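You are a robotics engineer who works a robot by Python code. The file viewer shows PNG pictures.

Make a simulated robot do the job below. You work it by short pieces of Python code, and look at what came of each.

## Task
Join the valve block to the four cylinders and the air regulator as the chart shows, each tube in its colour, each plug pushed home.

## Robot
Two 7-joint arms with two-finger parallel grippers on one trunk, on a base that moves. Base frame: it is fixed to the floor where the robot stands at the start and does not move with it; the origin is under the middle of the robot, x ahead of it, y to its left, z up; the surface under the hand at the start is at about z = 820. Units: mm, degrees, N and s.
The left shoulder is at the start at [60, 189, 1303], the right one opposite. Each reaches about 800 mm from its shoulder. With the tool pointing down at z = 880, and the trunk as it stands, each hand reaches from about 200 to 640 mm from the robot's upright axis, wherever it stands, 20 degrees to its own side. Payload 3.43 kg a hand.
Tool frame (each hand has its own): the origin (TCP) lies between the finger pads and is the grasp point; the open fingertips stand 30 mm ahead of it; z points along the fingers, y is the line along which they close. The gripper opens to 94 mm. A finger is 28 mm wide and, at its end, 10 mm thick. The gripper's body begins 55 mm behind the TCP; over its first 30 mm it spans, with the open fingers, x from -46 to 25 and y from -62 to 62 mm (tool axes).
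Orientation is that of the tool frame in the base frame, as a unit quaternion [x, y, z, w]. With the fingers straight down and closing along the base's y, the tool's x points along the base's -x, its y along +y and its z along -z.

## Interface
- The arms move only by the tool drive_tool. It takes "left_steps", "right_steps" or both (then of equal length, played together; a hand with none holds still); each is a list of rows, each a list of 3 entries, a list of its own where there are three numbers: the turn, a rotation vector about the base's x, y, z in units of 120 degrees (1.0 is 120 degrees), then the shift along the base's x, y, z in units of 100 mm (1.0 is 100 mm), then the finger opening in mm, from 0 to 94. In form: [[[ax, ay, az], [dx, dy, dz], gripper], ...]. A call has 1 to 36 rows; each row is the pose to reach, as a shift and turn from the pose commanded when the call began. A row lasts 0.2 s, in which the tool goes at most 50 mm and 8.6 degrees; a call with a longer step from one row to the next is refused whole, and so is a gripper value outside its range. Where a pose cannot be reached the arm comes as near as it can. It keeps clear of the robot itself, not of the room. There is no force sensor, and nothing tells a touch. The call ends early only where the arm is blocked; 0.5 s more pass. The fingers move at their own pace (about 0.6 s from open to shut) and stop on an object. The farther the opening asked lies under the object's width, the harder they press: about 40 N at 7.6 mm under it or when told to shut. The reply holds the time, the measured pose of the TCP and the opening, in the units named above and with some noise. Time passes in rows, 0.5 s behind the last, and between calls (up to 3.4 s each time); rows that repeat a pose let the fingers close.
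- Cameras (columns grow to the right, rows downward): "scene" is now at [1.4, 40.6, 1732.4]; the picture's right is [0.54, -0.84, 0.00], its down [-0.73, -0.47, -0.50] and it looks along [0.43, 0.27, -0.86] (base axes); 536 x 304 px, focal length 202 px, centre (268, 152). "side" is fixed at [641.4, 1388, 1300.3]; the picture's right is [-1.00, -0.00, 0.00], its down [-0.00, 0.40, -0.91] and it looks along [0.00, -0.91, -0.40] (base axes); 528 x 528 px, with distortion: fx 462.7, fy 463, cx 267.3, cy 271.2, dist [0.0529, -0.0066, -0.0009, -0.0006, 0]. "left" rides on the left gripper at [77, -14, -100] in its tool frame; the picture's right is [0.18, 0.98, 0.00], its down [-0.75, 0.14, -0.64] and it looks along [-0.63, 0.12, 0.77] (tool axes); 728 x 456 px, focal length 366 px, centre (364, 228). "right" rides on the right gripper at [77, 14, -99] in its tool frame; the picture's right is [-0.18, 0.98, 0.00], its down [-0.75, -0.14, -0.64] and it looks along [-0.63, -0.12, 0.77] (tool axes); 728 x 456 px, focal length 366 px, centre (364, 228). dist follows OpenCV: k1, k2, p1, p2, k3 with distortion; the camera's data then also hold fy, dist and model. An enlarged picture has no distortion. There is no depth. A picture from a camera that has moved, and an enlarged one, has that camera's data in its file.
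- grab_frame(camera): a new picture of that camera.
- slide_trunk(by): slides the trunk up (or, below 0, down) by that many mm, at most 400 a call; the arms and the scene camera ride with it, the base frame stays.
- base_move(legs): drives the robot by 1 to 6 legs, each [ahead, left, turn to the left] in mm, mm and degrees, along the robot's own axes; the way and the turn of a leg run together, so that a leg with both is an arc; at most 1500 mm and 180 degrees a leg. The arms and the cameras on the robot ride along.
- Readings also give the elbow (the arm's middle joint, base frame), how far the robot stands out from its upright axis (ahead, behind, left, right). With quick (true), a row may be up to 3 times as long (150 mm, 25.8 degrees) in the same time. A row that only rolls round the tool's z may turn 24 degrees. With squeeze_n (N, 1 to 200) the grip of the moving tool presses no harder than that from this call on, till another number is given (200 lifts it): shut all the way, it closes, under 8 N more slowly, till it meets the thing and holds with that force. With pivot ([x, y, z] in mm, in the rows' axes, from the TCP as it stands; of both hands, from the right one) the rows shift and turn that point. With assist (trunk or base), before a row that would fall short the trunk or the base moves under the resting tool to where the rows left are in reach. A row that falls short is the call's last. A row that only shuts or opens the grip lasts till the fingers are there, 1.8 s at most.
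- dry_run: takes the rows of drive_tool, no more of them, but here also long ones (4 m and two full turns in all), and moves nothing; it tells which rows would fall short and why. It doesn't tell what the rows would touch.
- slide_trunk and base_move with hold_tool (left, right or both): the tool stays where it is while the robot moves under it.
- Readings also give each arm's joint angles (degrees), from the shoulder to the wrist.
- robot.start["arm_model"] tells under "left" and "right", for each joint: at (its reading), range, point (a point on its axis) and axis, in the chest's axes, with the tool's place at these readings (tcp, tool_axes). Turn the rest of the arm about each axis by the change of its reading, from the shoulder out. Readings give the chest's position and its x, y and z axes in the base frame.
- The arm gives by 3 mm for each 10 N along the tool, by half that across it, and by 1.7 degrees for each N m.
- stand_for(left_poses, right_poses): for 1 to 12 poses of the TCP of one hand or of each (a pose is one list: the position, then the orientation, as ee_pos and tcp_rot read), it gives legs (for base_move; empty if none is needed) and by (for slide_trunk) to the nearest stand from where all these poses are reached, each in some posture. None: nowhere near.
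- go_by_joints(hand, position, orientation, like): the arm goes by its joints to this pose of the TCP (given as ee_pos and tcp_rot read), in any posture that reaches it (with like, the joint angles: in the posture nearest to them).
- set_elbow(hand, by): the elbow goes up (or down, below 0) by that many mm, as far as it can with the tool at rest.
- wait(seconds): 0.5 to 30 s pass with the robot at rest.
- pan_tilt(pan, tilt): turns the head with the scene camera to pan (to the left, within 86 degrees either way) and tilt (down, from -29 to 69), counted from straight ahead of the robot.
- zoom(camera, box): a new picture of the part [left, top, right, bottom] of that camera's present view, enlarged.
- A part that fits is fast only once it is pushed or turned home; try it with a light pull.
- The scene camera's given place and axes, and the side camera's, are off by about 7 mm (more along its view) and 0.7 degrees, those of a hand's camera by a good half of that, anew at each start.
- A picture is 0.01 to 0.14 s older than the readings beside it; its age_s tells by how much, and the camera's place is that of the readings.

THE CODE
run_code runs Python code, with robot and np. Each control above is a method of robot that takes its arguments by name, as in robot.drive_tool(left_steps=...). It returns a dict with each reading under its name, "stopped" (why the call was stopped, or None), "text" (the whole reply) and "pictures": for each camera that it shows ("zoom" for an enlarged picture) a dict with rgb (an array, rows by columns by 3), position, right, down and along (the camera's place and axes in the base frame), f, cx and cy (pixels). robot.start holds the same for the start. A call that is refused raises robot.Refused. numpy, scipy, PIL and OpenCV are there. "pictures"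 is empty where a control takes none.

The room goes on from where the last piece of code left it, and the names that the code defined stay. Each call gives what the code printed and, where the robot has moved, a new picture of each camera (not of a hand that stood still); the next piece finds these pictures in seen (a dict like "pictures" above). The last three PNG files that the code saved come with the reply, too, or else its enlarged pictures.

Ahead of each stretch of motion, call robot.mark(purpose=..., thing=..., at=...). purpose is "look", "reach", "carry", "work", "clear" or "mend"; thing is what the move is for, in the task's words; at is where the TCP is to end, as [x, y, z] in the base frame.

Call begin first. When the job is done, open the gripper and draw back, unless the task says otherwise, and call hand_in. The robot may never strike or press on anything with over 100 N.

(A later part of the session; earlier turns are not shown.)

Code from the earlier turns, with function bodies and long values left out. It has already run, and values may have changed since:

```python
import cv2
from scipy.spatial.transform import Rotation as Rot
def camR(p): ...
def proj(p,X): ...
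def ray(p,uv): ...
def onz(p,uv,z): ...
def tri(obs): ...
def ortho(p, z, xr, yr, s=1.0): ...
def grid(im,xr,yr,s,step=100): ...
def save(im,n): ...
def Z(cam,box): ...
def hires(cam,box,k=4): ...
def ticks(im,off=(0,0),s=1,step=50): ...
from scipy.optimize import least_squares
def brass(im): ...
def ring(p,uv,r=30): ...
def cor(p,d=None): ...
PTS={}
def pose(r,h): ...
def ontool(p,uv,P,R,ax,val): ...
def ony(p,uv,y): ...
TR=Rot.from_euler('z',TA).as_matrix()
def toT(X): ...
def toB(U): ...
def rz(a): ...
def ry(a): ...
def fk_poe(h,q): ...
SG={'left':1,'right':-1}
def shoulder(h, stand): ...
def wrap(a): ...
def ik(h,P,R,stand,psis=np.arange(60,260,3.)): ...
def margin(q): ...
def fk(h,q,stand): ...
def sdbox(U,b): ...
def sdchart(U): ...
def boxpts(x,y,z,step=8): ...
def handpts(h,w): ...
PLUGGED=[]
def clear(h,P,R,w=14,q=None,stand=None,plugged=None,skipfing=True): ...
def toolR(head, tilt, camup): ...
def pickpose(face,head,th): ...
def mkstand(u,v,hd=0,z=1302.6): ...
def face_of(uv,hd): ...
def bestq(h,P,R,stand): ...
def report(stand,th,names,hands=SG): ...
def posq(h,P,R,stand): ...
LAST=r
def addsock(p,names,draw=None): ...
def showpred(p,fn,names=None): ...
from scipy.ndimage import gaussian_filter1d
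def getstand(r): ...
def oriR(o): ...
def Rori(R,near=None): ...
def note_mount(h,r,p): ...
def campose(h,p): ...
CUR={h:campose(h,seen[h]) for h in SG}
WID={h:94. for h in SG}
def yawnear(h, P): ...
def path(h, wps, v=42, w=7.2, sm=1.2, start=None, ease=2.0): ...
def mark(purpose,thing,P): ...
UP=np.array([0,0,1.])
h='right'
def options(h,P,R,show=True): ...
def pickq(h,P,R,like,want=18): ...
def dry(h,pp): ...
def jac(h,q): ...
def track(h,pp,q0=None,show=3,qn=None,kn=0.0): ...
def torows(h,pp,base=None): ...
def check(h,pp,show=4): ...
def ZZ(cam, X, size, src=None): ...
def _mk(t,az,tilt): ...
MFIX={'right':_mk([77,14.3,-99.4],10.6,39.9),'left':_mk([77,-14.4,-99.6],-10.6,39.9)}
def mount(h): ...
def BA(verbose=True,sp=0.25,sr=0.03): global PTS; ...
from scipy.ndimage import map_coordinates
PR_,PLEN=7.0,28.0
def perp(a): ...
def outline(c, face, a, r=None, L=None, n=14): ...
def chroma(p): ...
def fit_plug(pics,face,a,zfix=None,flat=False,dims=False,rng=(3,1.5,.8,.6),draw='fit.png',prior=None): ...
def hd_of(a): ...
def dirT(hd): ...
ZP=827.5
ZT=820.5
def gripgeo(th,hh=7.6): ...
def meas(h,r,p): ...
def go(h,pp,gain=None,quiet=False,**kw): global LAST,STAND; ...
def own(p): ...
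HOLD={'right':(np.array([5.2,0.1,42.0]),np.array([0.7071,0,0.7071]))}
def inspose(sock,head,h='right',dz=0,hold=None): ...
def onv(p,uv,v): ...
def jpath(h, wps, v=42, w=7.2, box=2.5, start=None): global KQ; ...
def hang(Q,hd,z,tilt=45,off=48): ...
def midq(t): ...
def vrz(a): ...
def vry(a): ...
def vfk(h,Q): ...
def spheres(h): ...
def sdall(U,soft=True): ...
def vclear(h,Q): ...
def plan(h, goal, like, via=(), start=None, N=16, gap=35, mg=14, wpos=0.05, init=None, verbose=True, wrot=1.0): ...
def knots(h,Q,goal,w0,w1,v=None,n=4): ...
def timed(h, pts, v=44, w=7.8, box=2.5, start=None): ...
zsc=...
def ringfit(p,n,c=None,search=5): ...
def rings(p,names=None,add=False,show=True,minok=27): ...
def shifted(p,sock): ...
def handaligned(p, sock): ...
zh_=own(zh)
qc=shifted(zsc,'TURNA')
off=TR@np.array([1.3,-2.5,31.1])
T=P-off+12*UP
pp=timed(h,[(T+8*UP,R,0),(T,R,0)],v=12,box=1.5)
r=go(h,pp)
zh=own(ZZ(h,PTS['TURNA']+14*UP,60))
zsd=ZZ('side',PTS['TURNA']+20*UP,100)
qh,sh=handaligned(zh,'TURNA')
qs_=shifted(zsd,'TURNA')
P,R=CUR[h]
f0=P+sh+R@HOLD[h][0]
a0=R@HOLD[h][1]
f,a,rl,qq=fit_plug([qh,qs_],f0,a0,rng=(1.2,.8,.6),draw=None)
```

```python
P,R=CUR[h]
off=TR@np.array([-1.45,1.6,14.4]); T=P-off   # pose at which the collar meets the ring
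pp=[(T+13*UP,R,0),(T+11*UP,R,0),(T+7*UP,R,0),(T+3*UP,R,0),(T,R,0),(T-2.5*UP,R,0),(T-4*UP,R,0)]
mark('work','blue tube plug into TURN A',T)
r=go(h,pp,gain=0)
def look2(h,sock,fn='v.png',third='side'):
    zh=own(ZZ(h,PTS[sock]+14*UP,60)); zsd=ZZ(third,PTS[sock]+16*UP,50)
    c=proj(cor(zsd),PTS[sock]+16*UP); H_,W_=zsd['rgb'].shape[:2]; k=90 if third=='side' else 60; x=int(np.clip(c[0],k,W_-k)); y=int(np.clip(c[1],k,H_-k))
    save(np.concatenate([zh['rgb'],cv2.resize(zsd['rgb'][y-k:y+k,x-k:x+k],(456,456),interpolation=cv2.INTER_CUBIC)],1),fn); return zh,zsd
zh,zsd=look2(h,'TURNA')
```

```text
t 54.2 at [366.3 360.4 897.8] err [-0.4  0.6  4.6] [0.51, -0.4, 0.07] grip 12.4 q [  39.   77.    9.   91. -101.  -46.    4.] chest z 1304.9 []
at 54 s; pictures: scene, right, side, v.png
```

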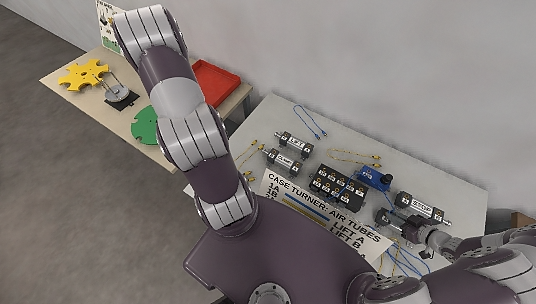

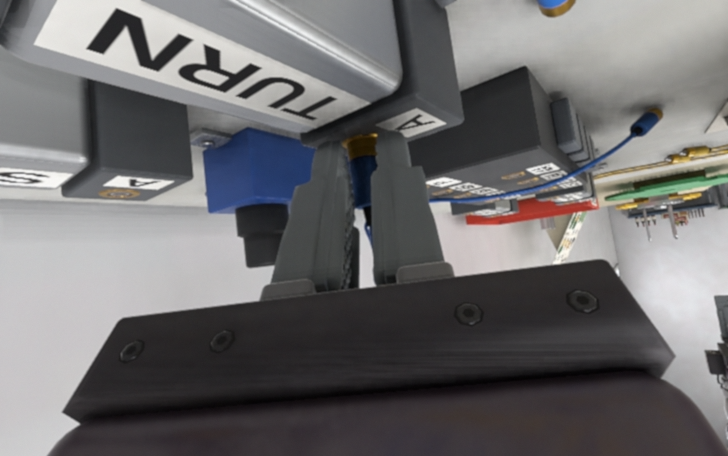

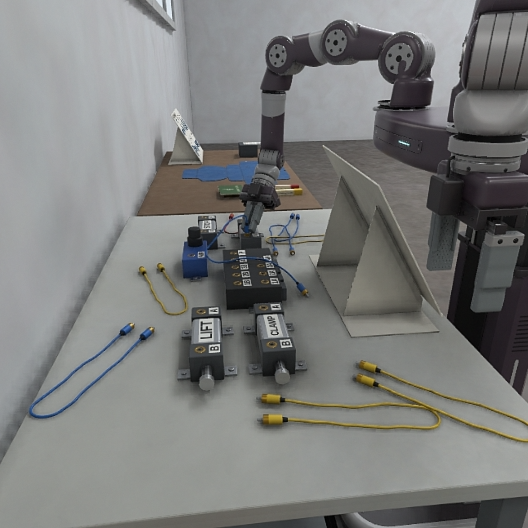

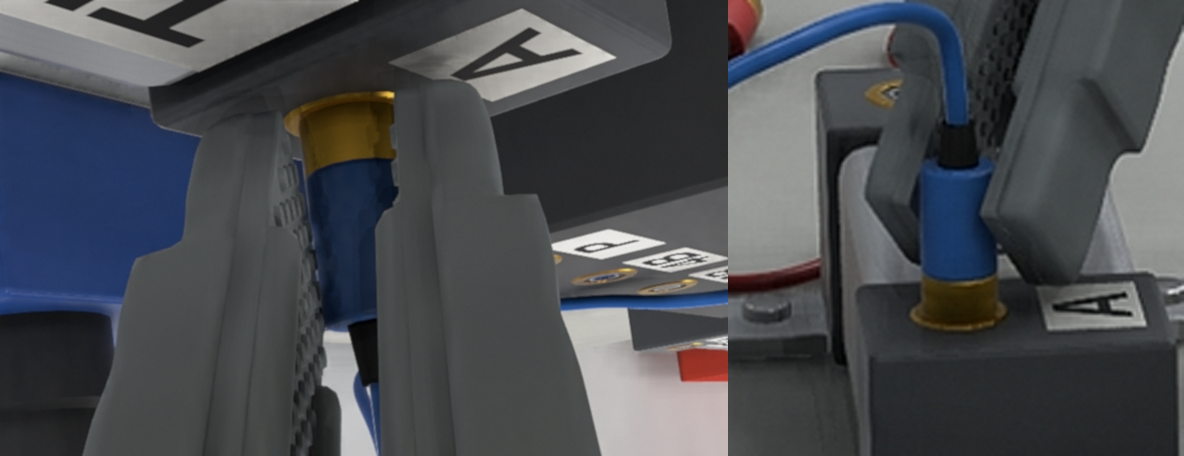

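```python
zA=(zh,zsd)
pp=[(T-1*UP,R,0),(T+2*UP,R,0),(T+3*UP,R,0)]
mark('work','blue tube plug in TURN A, light pull',T+3*UP)
r=go(h,pp,gain=0)
zh,zsd=look2(h,'TURNA')
def seat(pics,sock):
    ps=[]
    for p in pics:
        q=handaligned(p,sock)[0] if p['cam'] in SG else shifted(p,sock)
        if q is not None: ps.append(q)
    f,a,rl,qq=fit_plug(ps,PTS[sock]+0.5*UP,-UP,rng=(1.5,1,.6),draw=None,prior=lambda f,a:np.r_[(f-PTS[sock])[:2]/0.1,a[:2]/0.01]); return round((f-PTS[sock])[2],2),qq
print(seat([zA[1]],'TURNA'),seat([zsd],'TURNA'))
```

```text
t 55.1 at [366.3 360.4 904.8] err [ 0.1  0.5 -1.9] [0.0, 0.02, 0.05] grip 12.4 q [  39.   76.   10.   92. -101.  -45.    3.] chest z 1303.8 []
side ring off [-0.31, 0.04] scale 0.971 27 0.2
side ring off [-0.26, 0.01] scale 0.976 27 0.19
(np.float64(-0.55), (35, 0.78)) (np.float64(-0.61), (35, 0.74))
at 55 s; pictures: scene, side, v.png
```

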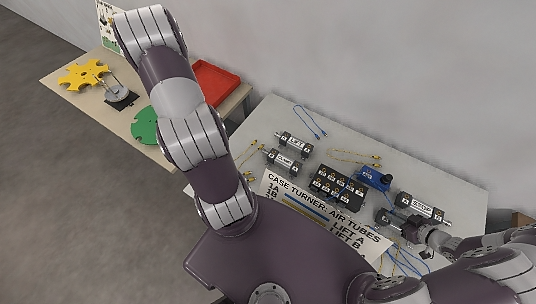

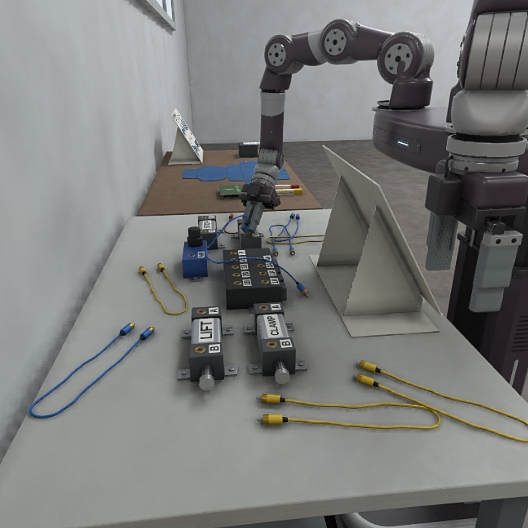

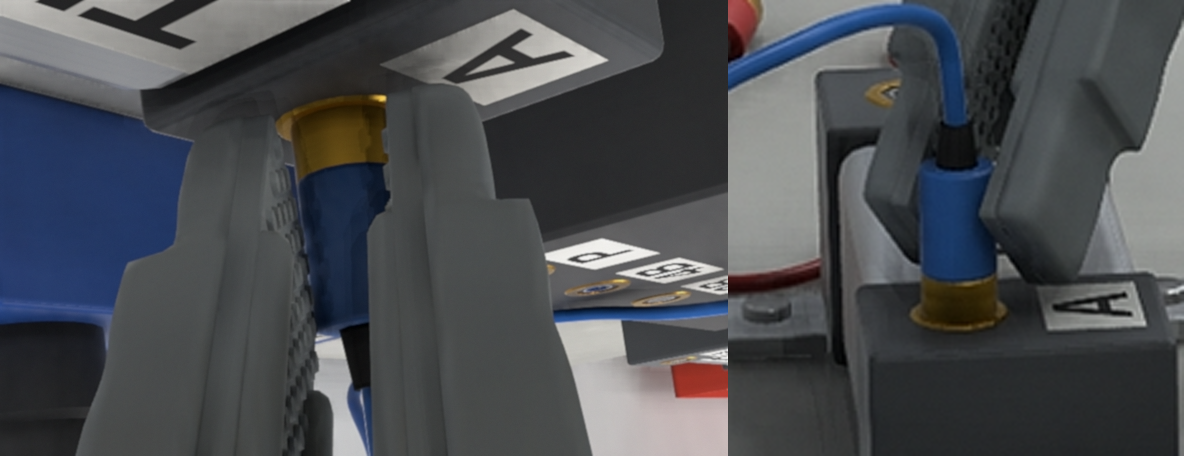

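```python
PLUGGED.append('TURNA')
g=toB([270,690,ZP])
z1=ZZ('side',g,120); z2=own(ZZ('right',g,120)); z3=ZZ('scene',toB([380,560,860]),330)
```

```text
at 55 s; pictures: 234_zoom.png, 236_zoom.png, 238_zoom.png
```

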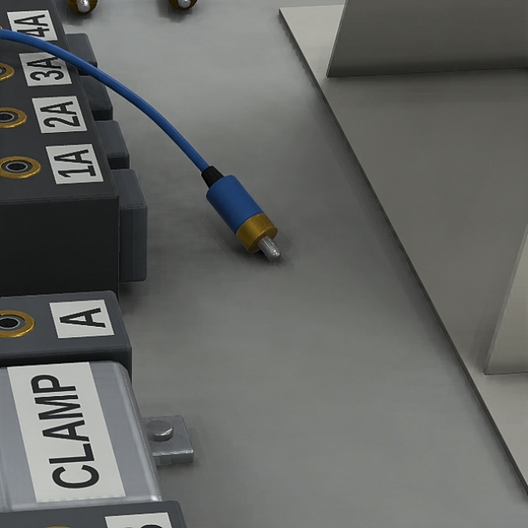

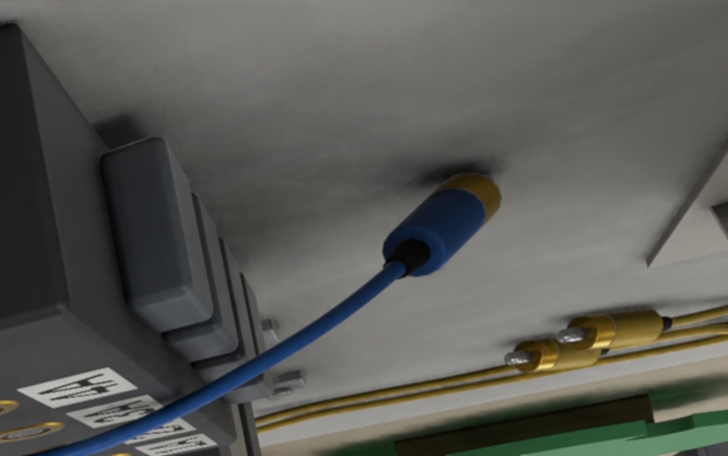

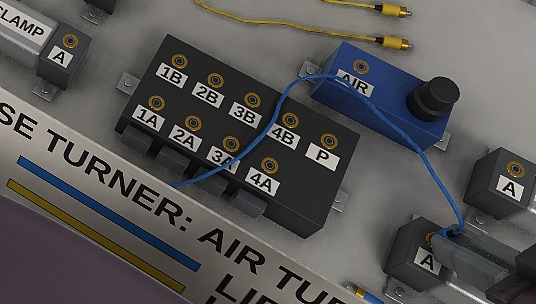

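```python
B,e=tri([(cor(z1),(207,169)),(cor(z2),(399,267))]); print('boot',toT(B),e)
tip=onz(cor(z1),(277,257),ZT+2.5); print('tip',toT(tip),np.linalg.norm(tip-B))
a0=(tip-B)/np.linalg.norm(tip-B)
f,a,rl,qq=fit_plug([z1,z2],B+36*a0,a0,rng=(3,2,1,.6)); print(toT(f),hd_of(a),np.degrees(np.arcsin(a[2])),qq)
```

```text
boot [283.8 643.  845.1] [0.3, 0.3]
tip [262.3 676.5 823. ] 45.51820612985437
[267.1 669.9 827.5] 121.01301453568809 -27.46528879296502 (78, 1.2)
at 55 s; pictures: fit.png
```

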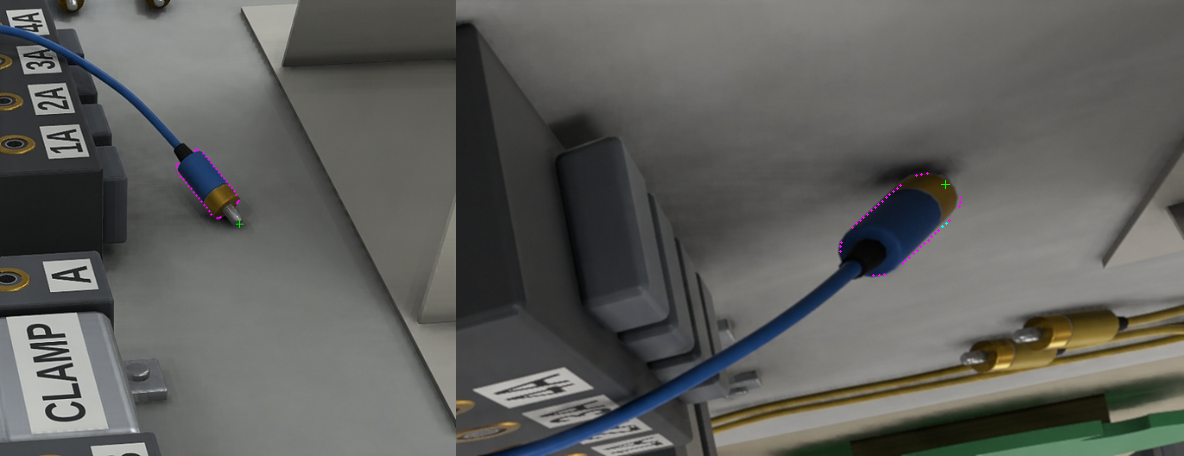

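```python
def pickpose2(f,a,th,hh=7.6,s0=2.5,dyaw=0):
    al=np.degrees(np.arcsin(-a[2])); R=toolR(hd_of(a)+dyaw,th-al,True); t=np.radians(th)
    at=np.array([np.cos(t),0,np.sin(t)]); up=np.array([np.sin(t),0,-np.cos(t)]); ft=np.array([-14.5,0,30])+up*hh+at*(29*np.cos(t)+s0)
    return f-R@ft,R,(ft,at)
FB,AB=f,a
for th in (45,50,55):
    Pp,Rp,hold=pickpose2(FB,AB,th,9); print(th,toT(Pp)); options(h,Pp,Rp); print(clear(h,Pp,Rp,30))
for hd in (-120,-105,-90,-75,-60):
    print('4A',hd); options(h,*inspose('4A',hd,hold=pickpose2(FB,AB,52,9)[2]))
```

```text
45 [277.3 653.  863.1]
   (1, 1, 1) [-24.  62.  34.  84.  84.  18.   0.] psi 180 m 37 (7, 'solen')
   (1, 1, -1) [-24.  66.  25.  91.  90.  17.  -7.] psi 182 m 38 (7, 'solen')
   (-1, -1, 1) [-24.  73.  12.  99. -84. -18. 167.] psi 184 m 5 (7, 'solen')
   (-1, -1, -1) [ -24.   45.   72.   52. -128.  -22. -147.] psi 168 m 23 (7, 'solen')
{'fing': (5, 'solen'), 'body': (17, 'chart'), 'cam': (32, 'chart'), 'wrist': (43, 'chart')}
50 [277.9 651.9 862.5]
   (1, 1, 1) [-21.  64.  32.  84.  81.  23.   0.] psi 180 m 32 (6, 'solen')
   (1, 1, -1) [-21.  76.   8. 100.  90.  22. -10.] psi 184 m 33 (6, 'solen')
   (-1, -1, 1) [-21.  76.   8. 100. -90. -22. 170.] psi 184 m 2 (6, 'solen')
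   (-1, -1, -1) [ -21.   45.   75.   46. -127.  -28. -150.] psi 166 m 20 (6, 'solen')
{'fing': (5, 'solen'), 'body': (20, 'chart'), 'cam': (39, 'chart'), 'wrist': (48, 'chart')}
55 [278.5 651.  861.7]
   (1, 1, 1) [-18.  67.  30.  83.  78.  28.   0.] psi 180 m 27 (4, 'solen')
   (1, 1, -1) [-18.  72.  19.  91.  81.  27.  -4.] psi 182 m 28 (4, 'solen')
   (-1, -1, 1) [-18.  81.   2. 102. -95. -27. 171.] psi 184 m 1 (4, 'solen')
   (-1, -1, -1) [ -18.   48.   73.   44. -125.  -33. -154.] psi 166 m 18 (4, 'solen')
{'fing': (2, 'solen'), 'body': (22, 'block'), 'cam': (45, 'chart'), 'wrist': (54, 'chart')}
4A -120
   (-1, 1, -1) [-27.  88.  -3.  67. 158. -63. -17.] psi 152 m 6 (4, 'block')
4A -105
   (-1, 1, -1) [-31.  85.  -3.  76. 149. -56. -18.] psi 158 m 15 (4, 'block')
4A -90
   (1, -1, 1) [-34.  78.   7.  79. -43.  49. 162.] psi 164 m 6 (4, 'block')
   (-1, 1, -1) [-34.  78.   7.  79. 137. -49. -18.] psi 164 m 27 (4, 'block')
4A -75
   (1, -1, 1) [-36.  61.  37.  67. -54.  45. 161.] psi 166 m 10 (4, 'block')
   (-1, 1, -1) [-36.  70.  18.  82. 122. -43. -14.] psi 170 m 42 (4, 'block')
4A -60
   (1, -1, 1) [-38.  48.  63.  55. -66.  42. 159.] psi 166 m 13 (4, 'block')
   (-1, 1, -1) [-38.  59.  37.  77. 106. -39.  -9.] psi 174 m 58 (4, 'block')
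at 55 s; pictures: none, as the robot has not moved
```

```python
def release(h,T,R,back=38,up=25,wo=30):
    # rows that relax the pull and open, then the point the hand draws back to
    rows=[(T+0.6*UP,R,0),(T+0.6*UP,R,wo)]; B=T+0.6*UP-back*R[:,2]+up*UP
    return rows,(B,R,wo)
def travel(h,pre,goal,like,w1,post=(),via=(),start=None,v=44,box=2.5,show=0,**kw):
    s0=(CUR[h][0],CUR[h][1],WID[h]) if start is None else start
    s1=pre[-1][:3] if pre else s0
    q=np.array(LAST[h+'_joint angles'],float)
    if pre: q=track(h,[x[:3] for x in pre],show=0)[-1]
    Q=plan(h,goal,like,via=via,start=tuple(s1)+(q,),**kw)
    pp=timed(h,list(pre)+knots(h,Q,goal,s1[2],w1)+list(post),v=v,box=box,start=s0)
    if show: print(np.c_[toT(vfk(h,Q)[0]),Q][::2].round())
    return pp
def vet(h,pp,skip=(2,2)):
    qs=track(h,pp,show=0); c=vclear(h,qs); i=skip[0]+c[skip[0]:len(c)-skip[1]].min(1).argmin() if len(c)>sum(skip) else 0
    print('rows',len(pp),'end q',qs[-1].round(),'margin',margin(qs).min().round(),'clear',c[i].min().round(),'row',i,'sphere',c[i].argmin())
    return 'every row' in dry(h,pp)['text']
Pp,Rp,hold=pickpose2(FB,AB,50,9); Hov=Pp+45*UP
rel,B=release(h,T,R)
pp=rel+travel(h,[B+(22,)],(Hov+25*UP,Rp),[-21,64,32,84,81,23,0],30,post=[(Hov,Rp,30,20)],via=[toB([320,430,1020]),toB([290,580,1010])],start=rel[-1],show=1)
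ok=vet(h,pp,(5,1))
```

```text
plan cost 441 end q [-21.  56.  22. 102.  79.  23.   1.] margin 23.0 clear 33.0
[[ 353.  337.  954.   43.   68.    8.   98. -107.  -46.    7.]
 [ 379.  349. 1010.   37.   54.   10.  112.  -83.  -39.    7.]
 [ 368.  405. 1012.   24.   48.   13.  122.  -56.  -33.    7.]
 [ 370.  448. 1012.   10.   44.   14.  124.  -27.  -27.    8.]
 [ 364.  489. 1007.   -4.   44.   15.  124.    2.  -22.    9.]
 [ 348.  529.  998.  -15.   44.   16.  121.   29.  -16.    8.]
 [ 322.  571.  982.  -22.   46.   17.  116.   51.   -6.    6.]
 [ 296.  614.  958.  -23.   50.   19.  109.   67.    8.    3.]
 [ 278.  652.  933.  -21.   56.   22.  102.   79.   23.    1.]]
rows 27 end q [-21.  49.  44.  82.  71.  24.  10.] margin 26.0 clear 10.0 row 5 sphere 0
DRY: every row is in reach
at 55 s; pictures: scene, side
```

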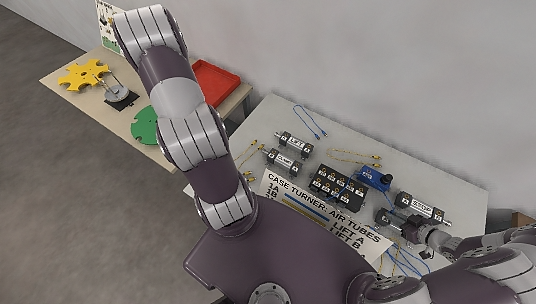

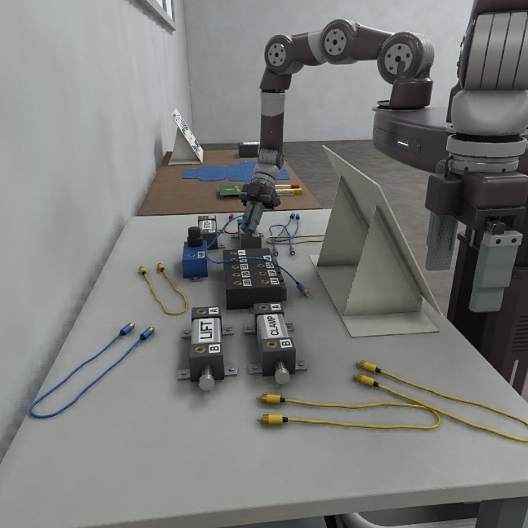

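```python
mark('reach','other plug of the blue tube',Hov)
r=go(h,pp)
```

```text
t 62.0 at [276.5 652.  908.1] err [-2.7  0.1  1. ] [-0.23, 0.07, -0.13] grip 30.5 q [-22.  54.  35.  90.  77.  23.   4.] chest z 1303.9 []
at 62 s; pictures: scene, right, side
```

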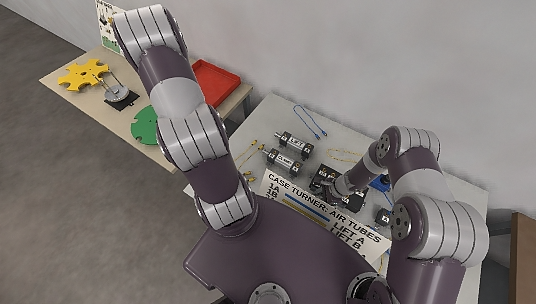

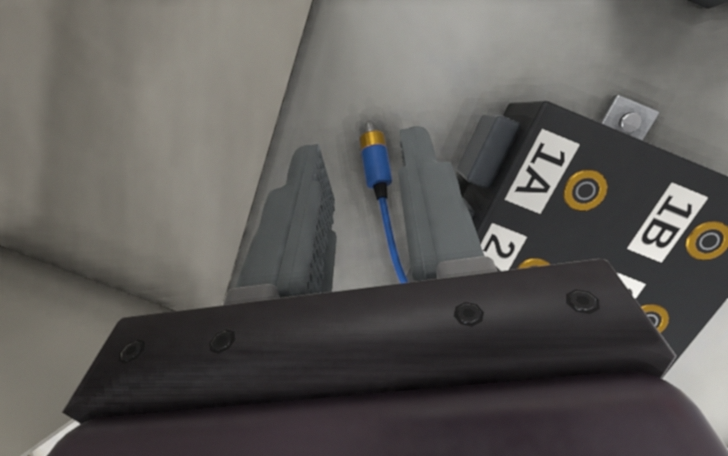

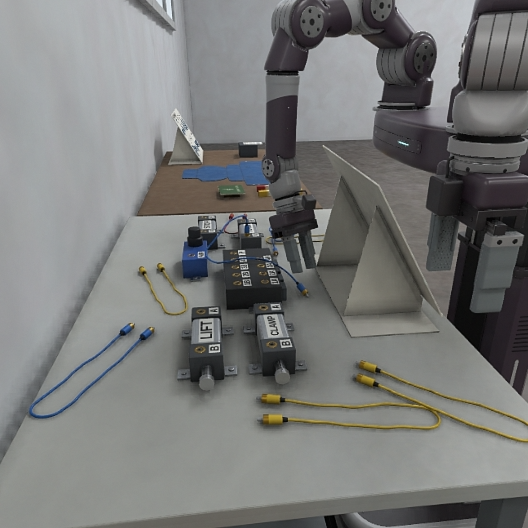

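```python
def refresh(h,g=0.5):
    # after the arm has settled: one more look at the camera's place
    p=robot.grab_frame(camera=h)['pictures'][h]; Pm,Rm=campose(h,p); print('settled',(Pm-CUR[h][0])@TR); return p
refresh(h)
z1=ZZ('side',FB-14*AB,60); z2=own(ZZ(h,FB-14*AB,60))
f,a,rl,qq=fit_plug([z1,z2],FB,AB,rng=(4,2,1,.6)); print(toT(f),hd_of(a),np.degrees(np.arcsin(a[2])),qq)
f2,a2,rl,qq=fit_plug([z2],f,a,rng=(1,.6),zfix=ZP,draw='fit2.png',prior=lambda f_,a_:[(a_[2]-a[2])/0.003]); print(toT(f2),hd_of(a2),np.degrees(np.arcsin(a2[2])),qq)
```

```text
settled [-1.9 -0.5  0.4]
[266.7 669.8 826.7] 125.12031798617144 -33.23279823855902 (78, 0.93)
[267.3 668.9 821.6] 123.82544838623575 -33.23701840323718 (40, 0.29)
at 62 s; pictures: fit.png, fit2.png
```

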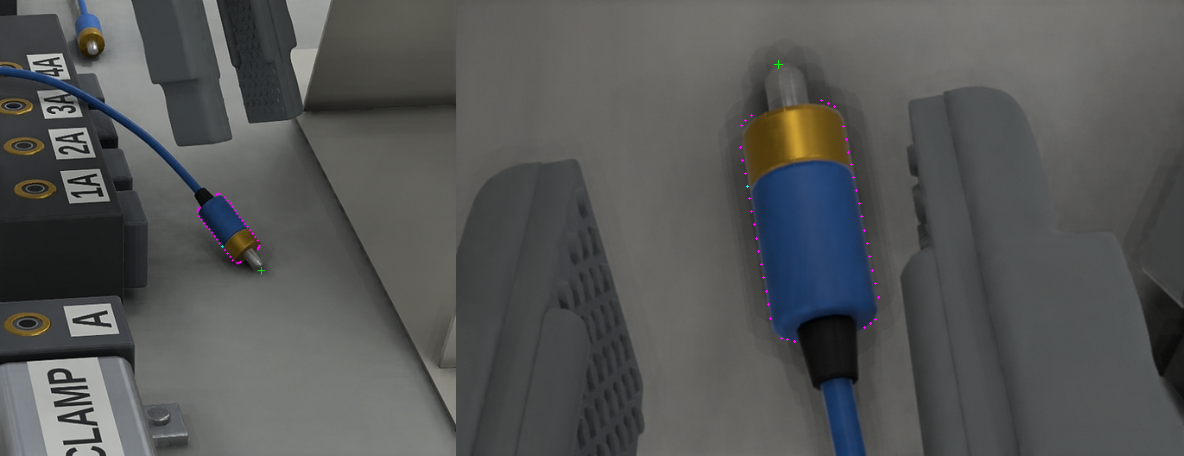

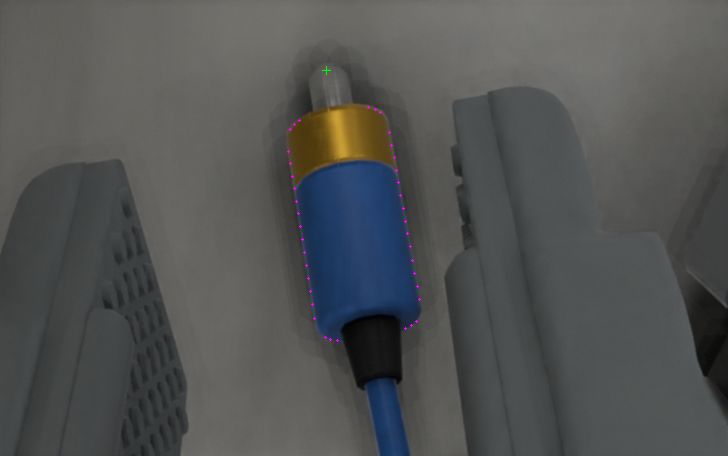

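```python
H5=own(hires('right',[300,90,728,340],3))
def pnp(pics,names=None,sp=1.2,sr=0.15,apply=True,minok=24):
    # corrects the tracked hand pose from the rings seen in its pictures
    h=pics[0]['cam']; ob=[]
    for p in pics:
        for n,x in rings(p,names,show=False,minok=minok).items(): ob.append((p,n,x))
    if not ob: print('pnp: no rings'); return
    P,R=CUR[h]; t,Rm=MFIX[h]
    def at(p,v):
        Rn=Rot.from_rotvec(np.radians(v[3:])).as_matrix()@R; q={k:p[k] for k in ('f','cx','cy','cam')}; q['position']=P+v[:3]+Rn@t; q['right'],q['down'],q['along']=(Rn@Rm).T; return cor(q)
    def res(v):
        r=[v[:3]/sp,v[3:]/sr]
        for p,n,x in ob:
            c=at(p,v); d=(PTS[n]-c['position'])@c['along']; r.append((proj(c,PTS[n])-x[0])*d/c['f']/(0.12+d*0.0005))
        return np.concatenate(r)
    s=least_squares(res,np.zeros(6),loss='soft_l1',f_scale=2); v=s.x
    print('pnp',[o[1] for o in ob],'shift',(v[:3]@TR).round(2).tolist(),'turn',(v[3:]@TR).round(2).tolist(),'res',np.abs(s.fun[6:]).max().round(1),'scales',[round(o[2][1],3) for o in ob])
    if apply: CUR[h]=(P+v[:3],Rot.from_rotvec(np.radians(v[3:])).as_matrix()@R)
    return v
rings(H5,['1A','1B','2A','2B'],minok=12)
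pnp([H5],['1A','1B','2B'])
def fit_plug(pics,face,a,zfix=None,flat=False,dims=False,rng=(3,1.5,.8,.6),draw='fit.png',prior=None,free_r=True):
    face=np.array(face,float); a=np.array(a,float)/np.linalg.norm(a); rl=[PR_,PLEN]; cs_=[cor(p) for p in pics]; bias=np.zeros(len(pics))
    for rg in rng:
        E=[]
        for p,c in zip(pics,cs_):
            uv,nn=outline(c,face,a,*rl); sc=c['f']/((face-c['position'])@c['along']); t=np.arange(-rg*sc-2,rg*sc+2,.25)
            pts=uv[:,None]+t[None,:,None]*nn[:,None]; pr=map_coordinates(chroma(p),[pts[...,1],pts[...,0]],order=1,mode='nearest')
            g=-gaussian_filter1d(pr,4,axis=1,order=1); k=g.argmax(1); gm=g.max(1)
            ok=(gm>0.35*np.percentile(gm,75))&(k>1)&(k<len(t)-2)&(gm>0.004)
            if p.get('mask') is not None: ok&=p['mask']
            E.append((pts[np.arange(len(k)),k],ok,sc))
        e1,e2=perp(a); f0,a0=face.copy(),a.copy()
        def unp(v):
            aa=a0+e1*v[3]/20+e2*v[4]/20; return f0+v[:3],aa/np.linalg.norm(aa)
        def res(v):
            f,aa=unp(v); r=[]
            for i,(c,(e,ok,sc)) in enumerate(zip(cs_,E)):
                uv,nn=outline(c,f,aa,*rl); x=(((e-uv)*nn).sum(1)-v[5+i])[ok]/max(0.6,sc*0.07); r.append(np.sign(x)*1.5*np.sqrt(np.log1p((x/1.5)**2)))
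            r.append(v[:5]/8); r.append(v[5:]/(0.6 if free_r else 0.01))
            if zfix is not None: r.append([(f[2]-zfix)/0.01])
            if flat: r.append([aa[2]/1e-3])
            if prior is not None: r.append(prior(f,aa))
            return np.concatenate(r)
        s=least_squares(res,np.r_[np.zeros(5),bias]); face,a=unp(s.x); bias=s.x[5:]
    if draw:
        tiles=[]
        for p,c,(e,ok,sc) in zip(pics,cs_,E):
            im=p['rgb'].copy(); uv,nn=outline(c,face,a,*rl)
            for x,y,o in zip(uv,e,ok): cv2.circle(im,tuple(np.round(x).astype(int).tolist()),1,(255,0,255) if o else (0,255,255),-1)
            cv2.drawMarker(im,tuple(np.round(proj(c,face+9.5*a)).astype(int).tolist()),(0,255,0),0,9,1)
            tiles.append(cv2.resize(im,(int(im.shape[1]*456/im.shape[0]),456)))
        save(np.concatenate(tiles,1),draw)
    n=sum(int(ok.sum()) for e,ok,sc in E)
    return face,a,[round(b/e[2],2) for b,e in zip(bias,E)],(n,round(float(np.median(np.abs(s.fun[:n]))),2))
z2=own(z2)
f,a,rl,qq=fit_plug([z1,z2],FB,AB,rng=(4,2,1,.6)); print(toT(f),hd_of(a),np.degrees(np.arcsin(a[2])),rl,qq)
B,e=tri([(cor(z1),(236,220)),(cor(z2),(383,383))]); print(toT(B),e,toT(f-36*a))
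```

```text
1A [0.15, -0.15] 0.985 36 0.24 | 1B [-0.19, -0.32] 0.992 32 0.4 | 2B [0.08, -0.2] 1.016 17 0.12 | 
pnp ['1A', '1B'] shift [-0.38, -0.19, 0.59] turn [0.0, -0.04, -0.0] res 0.3 scales [np.float64(0.985), np.float64(0.992)]
[266.6 669.7 826.8] 123.84066249933834 -31.378321442705825 [np.float64(-0.26), np.float64(-0.17)] (79, 0.54)
[283.1 644.4 846.2] [1.3, 1.3] [283.7 644.1 845.6]
at 62 s; pictures: fit.png
```

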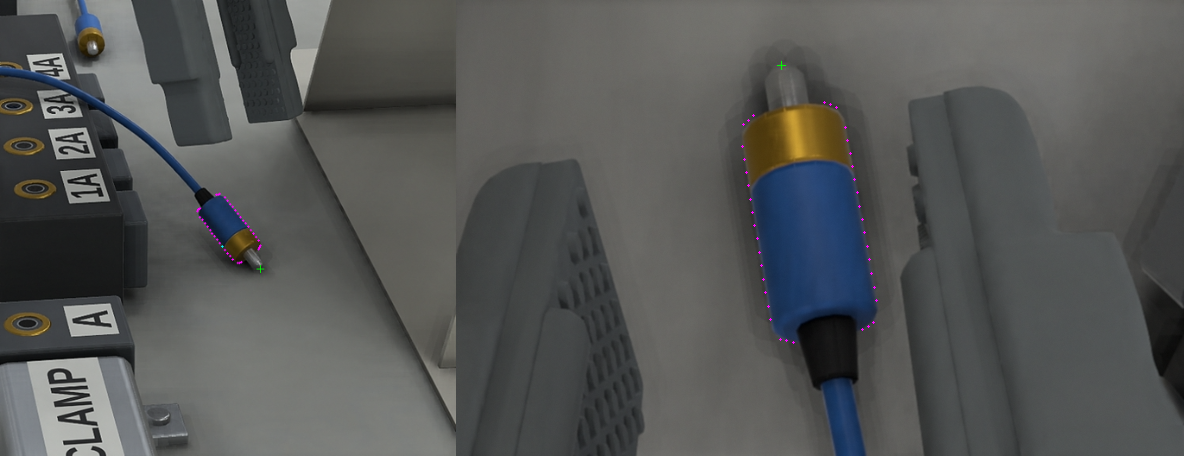

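```python
FB,AB=f,a
Pp,Rp,hold=pickpose2(FB,AB,51,9); print(clear(h,Pp,Rp,28),toT(Pp))
pp=timed(h,[(Pp+22*UP,Rp,28),(Pp,Rp,28)],v=18,box=1.5); pp+=[(Pp,Rp,0)]
if 'every row' in dry(h,pp)['text']:
    mark('reach','other plug of the blue tube',Pp)
    r=go(h,pp,gain=0.4)
```

```text
{'fing': (7, 'solen'), 'body': (19, 'chart'), 'cam': (33, 'chart'), 'wrist': (46, 'chart')} [277.1 654.  863.1]
DRY: every row is in reach
t 63.7 at [277.3 653.9 863. ] err [ 0.4 -0.4 -0.3] [0.1, 0.11, 0.11] grip 12.5 q [-23.  62.  35.  82.  76.  20.   4.] chest z 1303.9 []
at 64 s; pictures: scene, right, side
```

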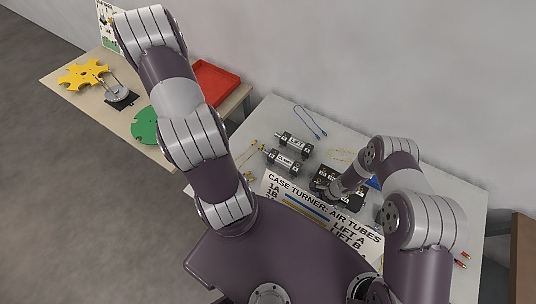

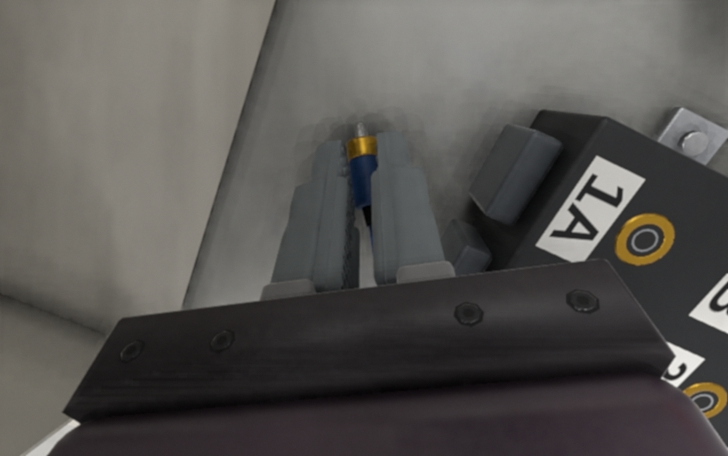

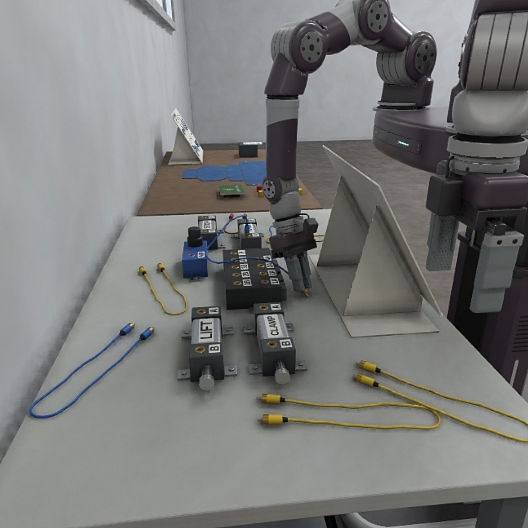

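```python
H6=own(hires('right',[330,60,728,300],3)); pnp([H6],['1A','1B','2A'])
z1=ZZ('side',FB-14*AB,60); z2=own(ZZ(h,FB-14*AB,60)); P,R=CUR[h]
def inhand(h,f0,a0,sy=0.25,sa=0.02):
    P,R=CUR[h]
    return lambda f,a:np.r_[(((f-P)@R)[1]-0.3)/sy,(a@R)[1]/0.005,(a-a0)/sa]
f,a,rl,qq=fit_plug([z1,z2],FB,AB,rng=(2,1,.6),prior=inhand(h,FB,AB,sa=0.05)); print(toT(f),hd_of(a),np.degrees(np.arcsin(a[2])),rl,qq)
print('in tool',(f-P)@R,(a@R).round(3).tolist(),'planned',hold[0],hold[1].round(3).tolist())
```

```text
pnp ['1A'] shift [0.07, 0.2, 0.04] turn [-0.0, -0.0, 0.0] res 0.0 scales [np.float64(0.995)]
[266.5 670.1 827.1] 124.35679335204264 -28.331644406445193 [np.float64(-0.26), np.float64(-0.18)] (41, 0.52)
in tool [ 6.1 -0.  40.3] [0.669, -0.007, 0.743] planned [ 5.6  0.  40.5] [0.629, 0.0, 0.777]
at 64 s; pictures: fit.png
```

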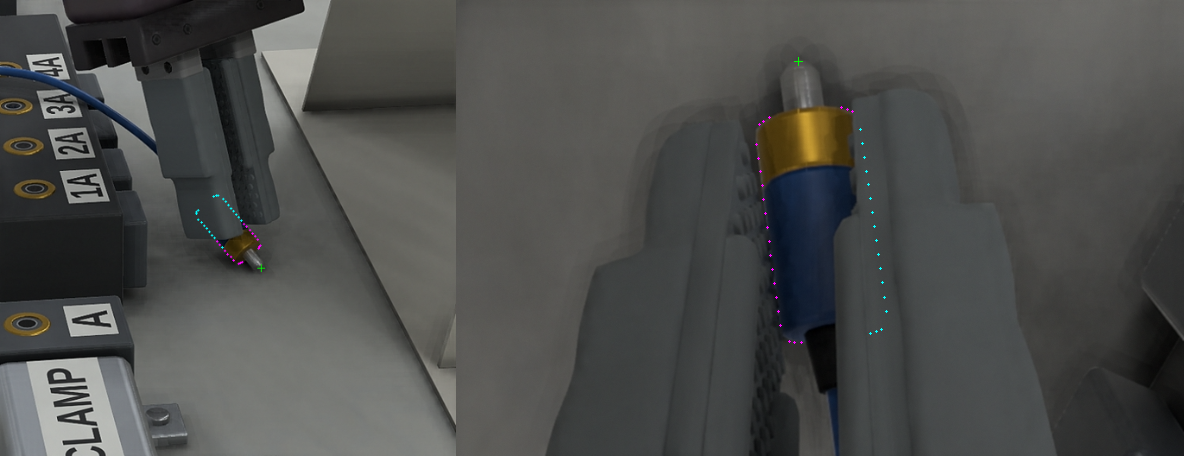

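```python
HOLD[h]=(np.array([5.9,0.1,40.4]),np.array([0.65,0,0.76]))
P,R=CUR[h]
def seg(h,start,goal,like,w=0,**kw):
    Q=plan(h,goal,like,start=start,**kw); return knots(h,Q,goal,start[2],w,n=2),(goal[0],goal[1],w,Q[-1])
A=(P+45*UP,R,0,np.array(LAST[h+'_joint angles']))
GB=(toB([292,785,1040]),toolR(75,28,True)); GC=(toB([300,610,955]),toolR(50,24,True))
print('B'); options(h,*GB); print('C'); options(h,*GC)
Pi,Ri=inspose('4A',-72,dz=24); print('I'); options(h,Pi,Ri)
k1,s1=seg(h,A,GB,[-45,40,30,90,80,20,60],N=8)
k2,s2=seg(h,s1,GC,s1[3],N=8)
k3,s3=seg(h,s2,(Pi+25*UP,Ri),[-36,70,18,82,122,-43,-14],N=10)
pp=timed(h,[A[:3]]+k1+k2+k3+[(Pi,Ri,0,15)],v=40,box=3)
vet(h,pp); check(h,pp,show=3)
```

```text
B
   (1, 1, 1) [-41.  24.  47.  91. 111.  16.  38.] psi 162 m 39 (34, 'chart')
   (-1, -1, -1) [ -41.   20.   54.   86.  -75.  -15. -135.] psi 160 m 37 (34, 'chart')
C
   (1, 1, 1) [-19.  18.  76.  85. 147.  22.   3.] psi 178 m 17 (13, 'chart')
   (1, 1, -1) [-19.  24.  66.  92. 151.  26.  -2.] psi 182 m 13 (13, 'chart')
   (-1, -1, 1) [-19.  61.   6. 131. -19. -40. 166.] psi 198 m 6 (13, 'chart')
   (-1, -1, -1) [ -19.    9.   89.   74.  -44.  -18. -166.] psi 172 m 6 (13, 'chart')
I
   (1, -1, 1) [-38.  56.  41.  69. -57.  47. 162.] psi 166 m 8 (28, 'block')
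   (-1, 1, -1) [-38.  64.  24.  82. 120. -45. -13.] psi 170 m 44 (28, 'block')
plan cost 72 end q [-41.  32.  34. 101. 122.  18.  26.] margin 35.0 clear 34.0
plan cost 44 end q [-19.  23.  68.  90. 150.  25.  -1.] margin 14.0 clear 34.0
plan cost 162 end q [-38.  52.  40.  74. 124. -47. -19.] margin 21.0 clear 34.0
rows 29 end q [-38.  55.  43.  68. 124. -47. -19.] margin 19.0 clear 25.0 row 2 sphere 4
DRY: every row is in reach
0 [277. 654. 870.] [-11.  16. 124.] [-23.  60.  36.  83.  77.  20.   3.] ('fing', (12, 'solen'))
3 [292. 682. 936.] [ -7.  19. 114.] [-26.  48.  35.  92.  83.  21.  10.] ('body', (32, 'chart'))
6 [296. 742. 994.] [ 1. 24. 92.] [-34.  37.  37.  95. 103.  20.  21.] ('body', (44, 'chart'))
9 [ 300.  754. 1024.] [ 8. 26. 72.] [-37.  27.  44.  96. 124.  18.  24.] ('body', (39, 'chart'))
12 [308. 656. 978.] [14. 21. 56.] [-25.  22.  63.  91. 142.  22.   7.] ('body', (35, 'chart'))
15 [315. 608. 956.] [12. 15. 61.] [-19.  24.  64.  87. 140.  15.  -1.] ('body', (39, 'chart'))
18 [328. 593. 948.] [ 7.  2. 78.] [-23.  31.  56.  85. 130.  -2.  -6.] ('fing', (48, 'block'))
21 [342. 581. 946.] [  8. -16.  92.] [-29.  38.  51.  79. 126. -22. -11.] ('fing', (42, 'block'))
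24 [352. 575. 950.] [ 11. -33. 104.] [-36.  47.  45.  73. 125. -42. -17.] ('fing', (47, 'block'))
27 [355. 574. 932.] [ 13. -39. 108.] [-38.  55.  43.  68. 124. -47. -19.] ('fing', (30, 'block'))
28 [355. 574. 929.] [ 13. -39. 108.] [-38.  55.  43.  68. 124. -47. -19.] ('fing', (28, 'block'))
rows 29 min margin 19 worst (12, 0, ('fing', (12, 'solen')))
at 64 s; pictures: scene, side
```

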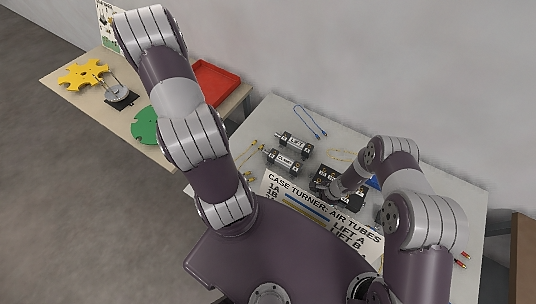

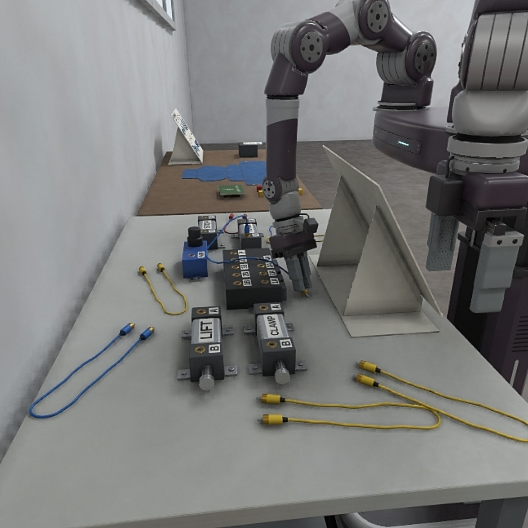

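```python
pp=timed(h,[A[:3]]+k1,v=40,box=3)
if vet(h,pp):
    mark('carry','blue tube plug to 4A',GB[0]); r=go(h,pp,gain=0.8)
    z=Z('side',[170,140,370,340])
```

```text
rows 11 end q [-41.  29.  38.  97. 119.  17.  30.] margin 34.0 clear 24.0 row 2 sphere 4
DRY: every row is in reach
t 66.3 at [ 292.2  785.9 1041.5] err [0.3 1.2 1.9] [-0.19, -0.12, 0.2] grip 12.5 q [-42.  29.  39.  96. 117.  17.  32.] chest z 1303.6 []
at 66 s; pictures: scene, right, side, 272_zoom.png
```

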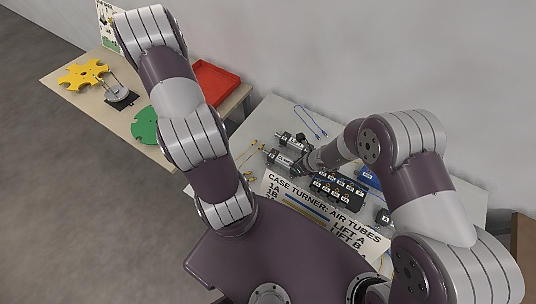

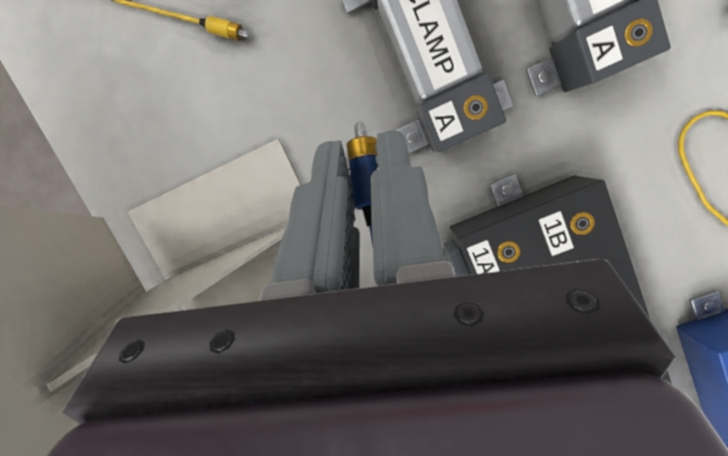

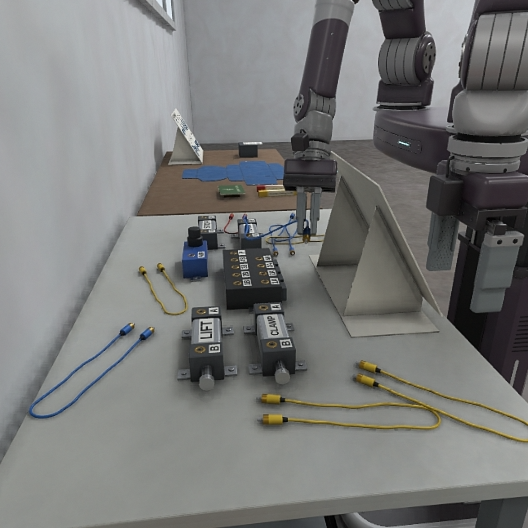

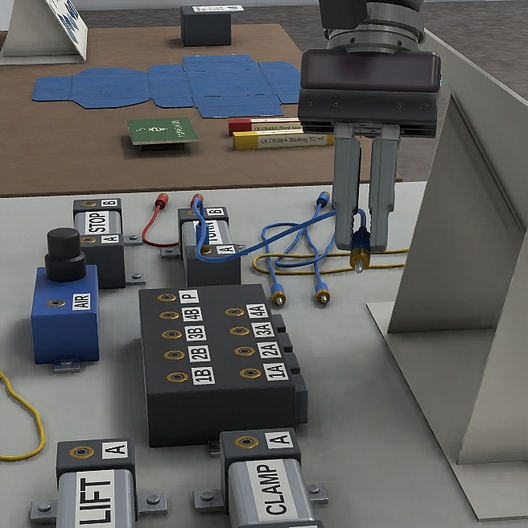

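```python
S_=(CUR[h][0],CUR[h][1],0,np.array(LAST[h+'_joint angles']))
G1=(toB([282,745,955]),toolR(62,20,True)); GC=(toB([290,600,935]),toolR(42,16,True))
options(h,*G1); options(h,*GC)
k1,s1=seg(h,S_,G1,S_[3],N=6,gap=22)
k2,s2=seg(h,s1,GC,s1[3],N=8,gap=22)
pp=timed(h,k1+k2,v=32,box=3)
ok=vet(h,pp); check(h,pp,show=3)
```

```text
(1, 1, 1) [-42.  28.  63.  77. 136.  10.  25.] psi 168 m 28 (8, 'chart')
   (1, 1, -1) [-42.  63.  -2. 120. 162.  22.  -2.] psi 182 m 2 (8, 'chart')
   (-1, -1, -1) [ -42.   26.   68.   72.  -54.   -8. -145.] psi 166 m 27 (8, 'chart')
   (1, 1, 1) [-22.  16.  83.  75. 149.  11.  11.] psi 174 m 12 (11, 'chart')
   (1, 1, -1) [-22.  28.  64.  90. 162.  18.  -2.] psi 182 m 2 (11, 'chart')
   (-1, -1, 1) [-22.  59.  12. 124. -10. -32. 170.] psi 196 m 2 (11, 'chart')
   (-1, -1, -1) [ -22.   13.   88.   71.  -37.   -9. -162.] psi 172 m 7 (11, 'chart')
plan cost 23 end q [-42.  29.  62.  77. 137.  10.  24.] margin 27.0 clear 21.0
plan cost 40 end q [-22.  18.  80.  77. 152.  12.   8.] margin 12.0 clear 21.0
rows 11 end q [-22.  20.  77.  80. 155.  13.   5.] margin 9.0 clear 18.0 row 8 sphere 4
DRY: every row is in reach
0 [ 293.  784. 1036.] [ 7. 26. 74.] [-41.  29.  40.  96. 118.  16.  31.] ('body', (33, 'chart'))
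3 [293. 751. 974.] [10. 20. 64.] [-41.  30.  55.  83. 136.  12.  22.] ('body', (23, 'chart'))
6 [301. 677. 948.] [12. 18. 53.] [-31.  26.  67.  80. 144.  16.  14.] ('body', (24, 'chart'))
9 [293. 605. 936.] [12. 12. 43.] [-22.  20.  77.  80. 154.  14.   6.] ('arm', (12, 'chart'))
10 [290. 600. 935.] [12. 11. 42.] [-22.  20.  77.  80. 155.  13.   5.] ('arm', (11, 'chart'))
rows 11 min margin 9 worst (11, 10, ('arm', (11, 'chart')))
at 66 s; pictures: scene, side
```

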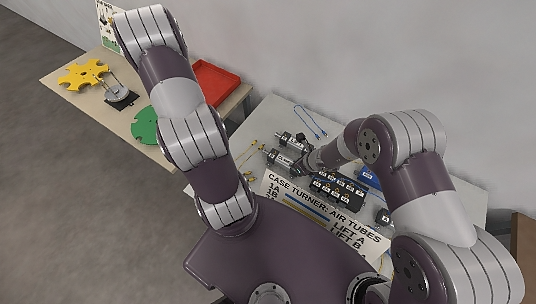

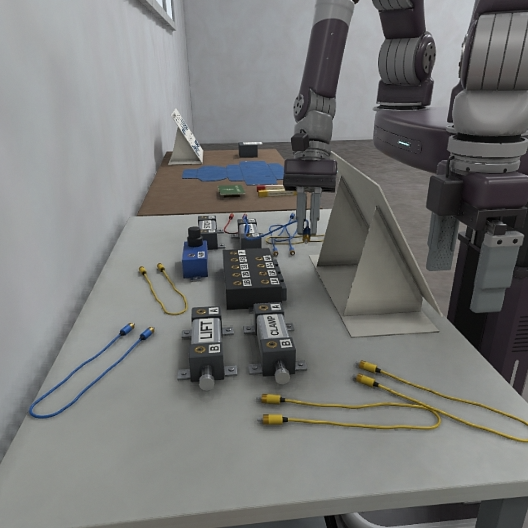

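```python
G1=(toB([290,745,955]),toolR(65,22,True)); GC=(toB([302,600,935]),toolR(48,18,True))
k1,s1=seg(h,S_,G1,S_[3],N=6,gap=28)
k2,s2=seg(h,s1,GC,s1[3],N=8,gap=28)
pp=timed(h,k1+k2,v=32,box=3)
if vet(h,pp):
    mark('carry','blue tube plug to 4A',GC[0]); r=go(h,pp,gain=0.8)
    z=Z('side',[170,160,350,340]); z=Z('scene',[290,140,440,270])
```

```text
plan cost 18 end q [-40.  32.  58.  80. 137.  13.  19.] margin 27.0 clear 27.0
plan cost 17 end q [-19.  24.  72.  82. 147.  16.   4.] margin 17.0 clear 27.0
rows 11 end q [-19.  23.  73.  81. 146.  15.   5.] margin 18.0 clear 24.0 row 4 sphere 4
DRY: every row is in reach
t 69.0 at [303.2 598.8 934.7] err [ 1.6 -1.5 -0.4] [-0.2, -0.02, 0.09] grip 12.5 q [-19.  25.  70.  82. 148.  16.   4.] chest z 1304.1 []
at 69 s; pictures: scene, right, side, 279_zoom.png, 280_zoom.png
```

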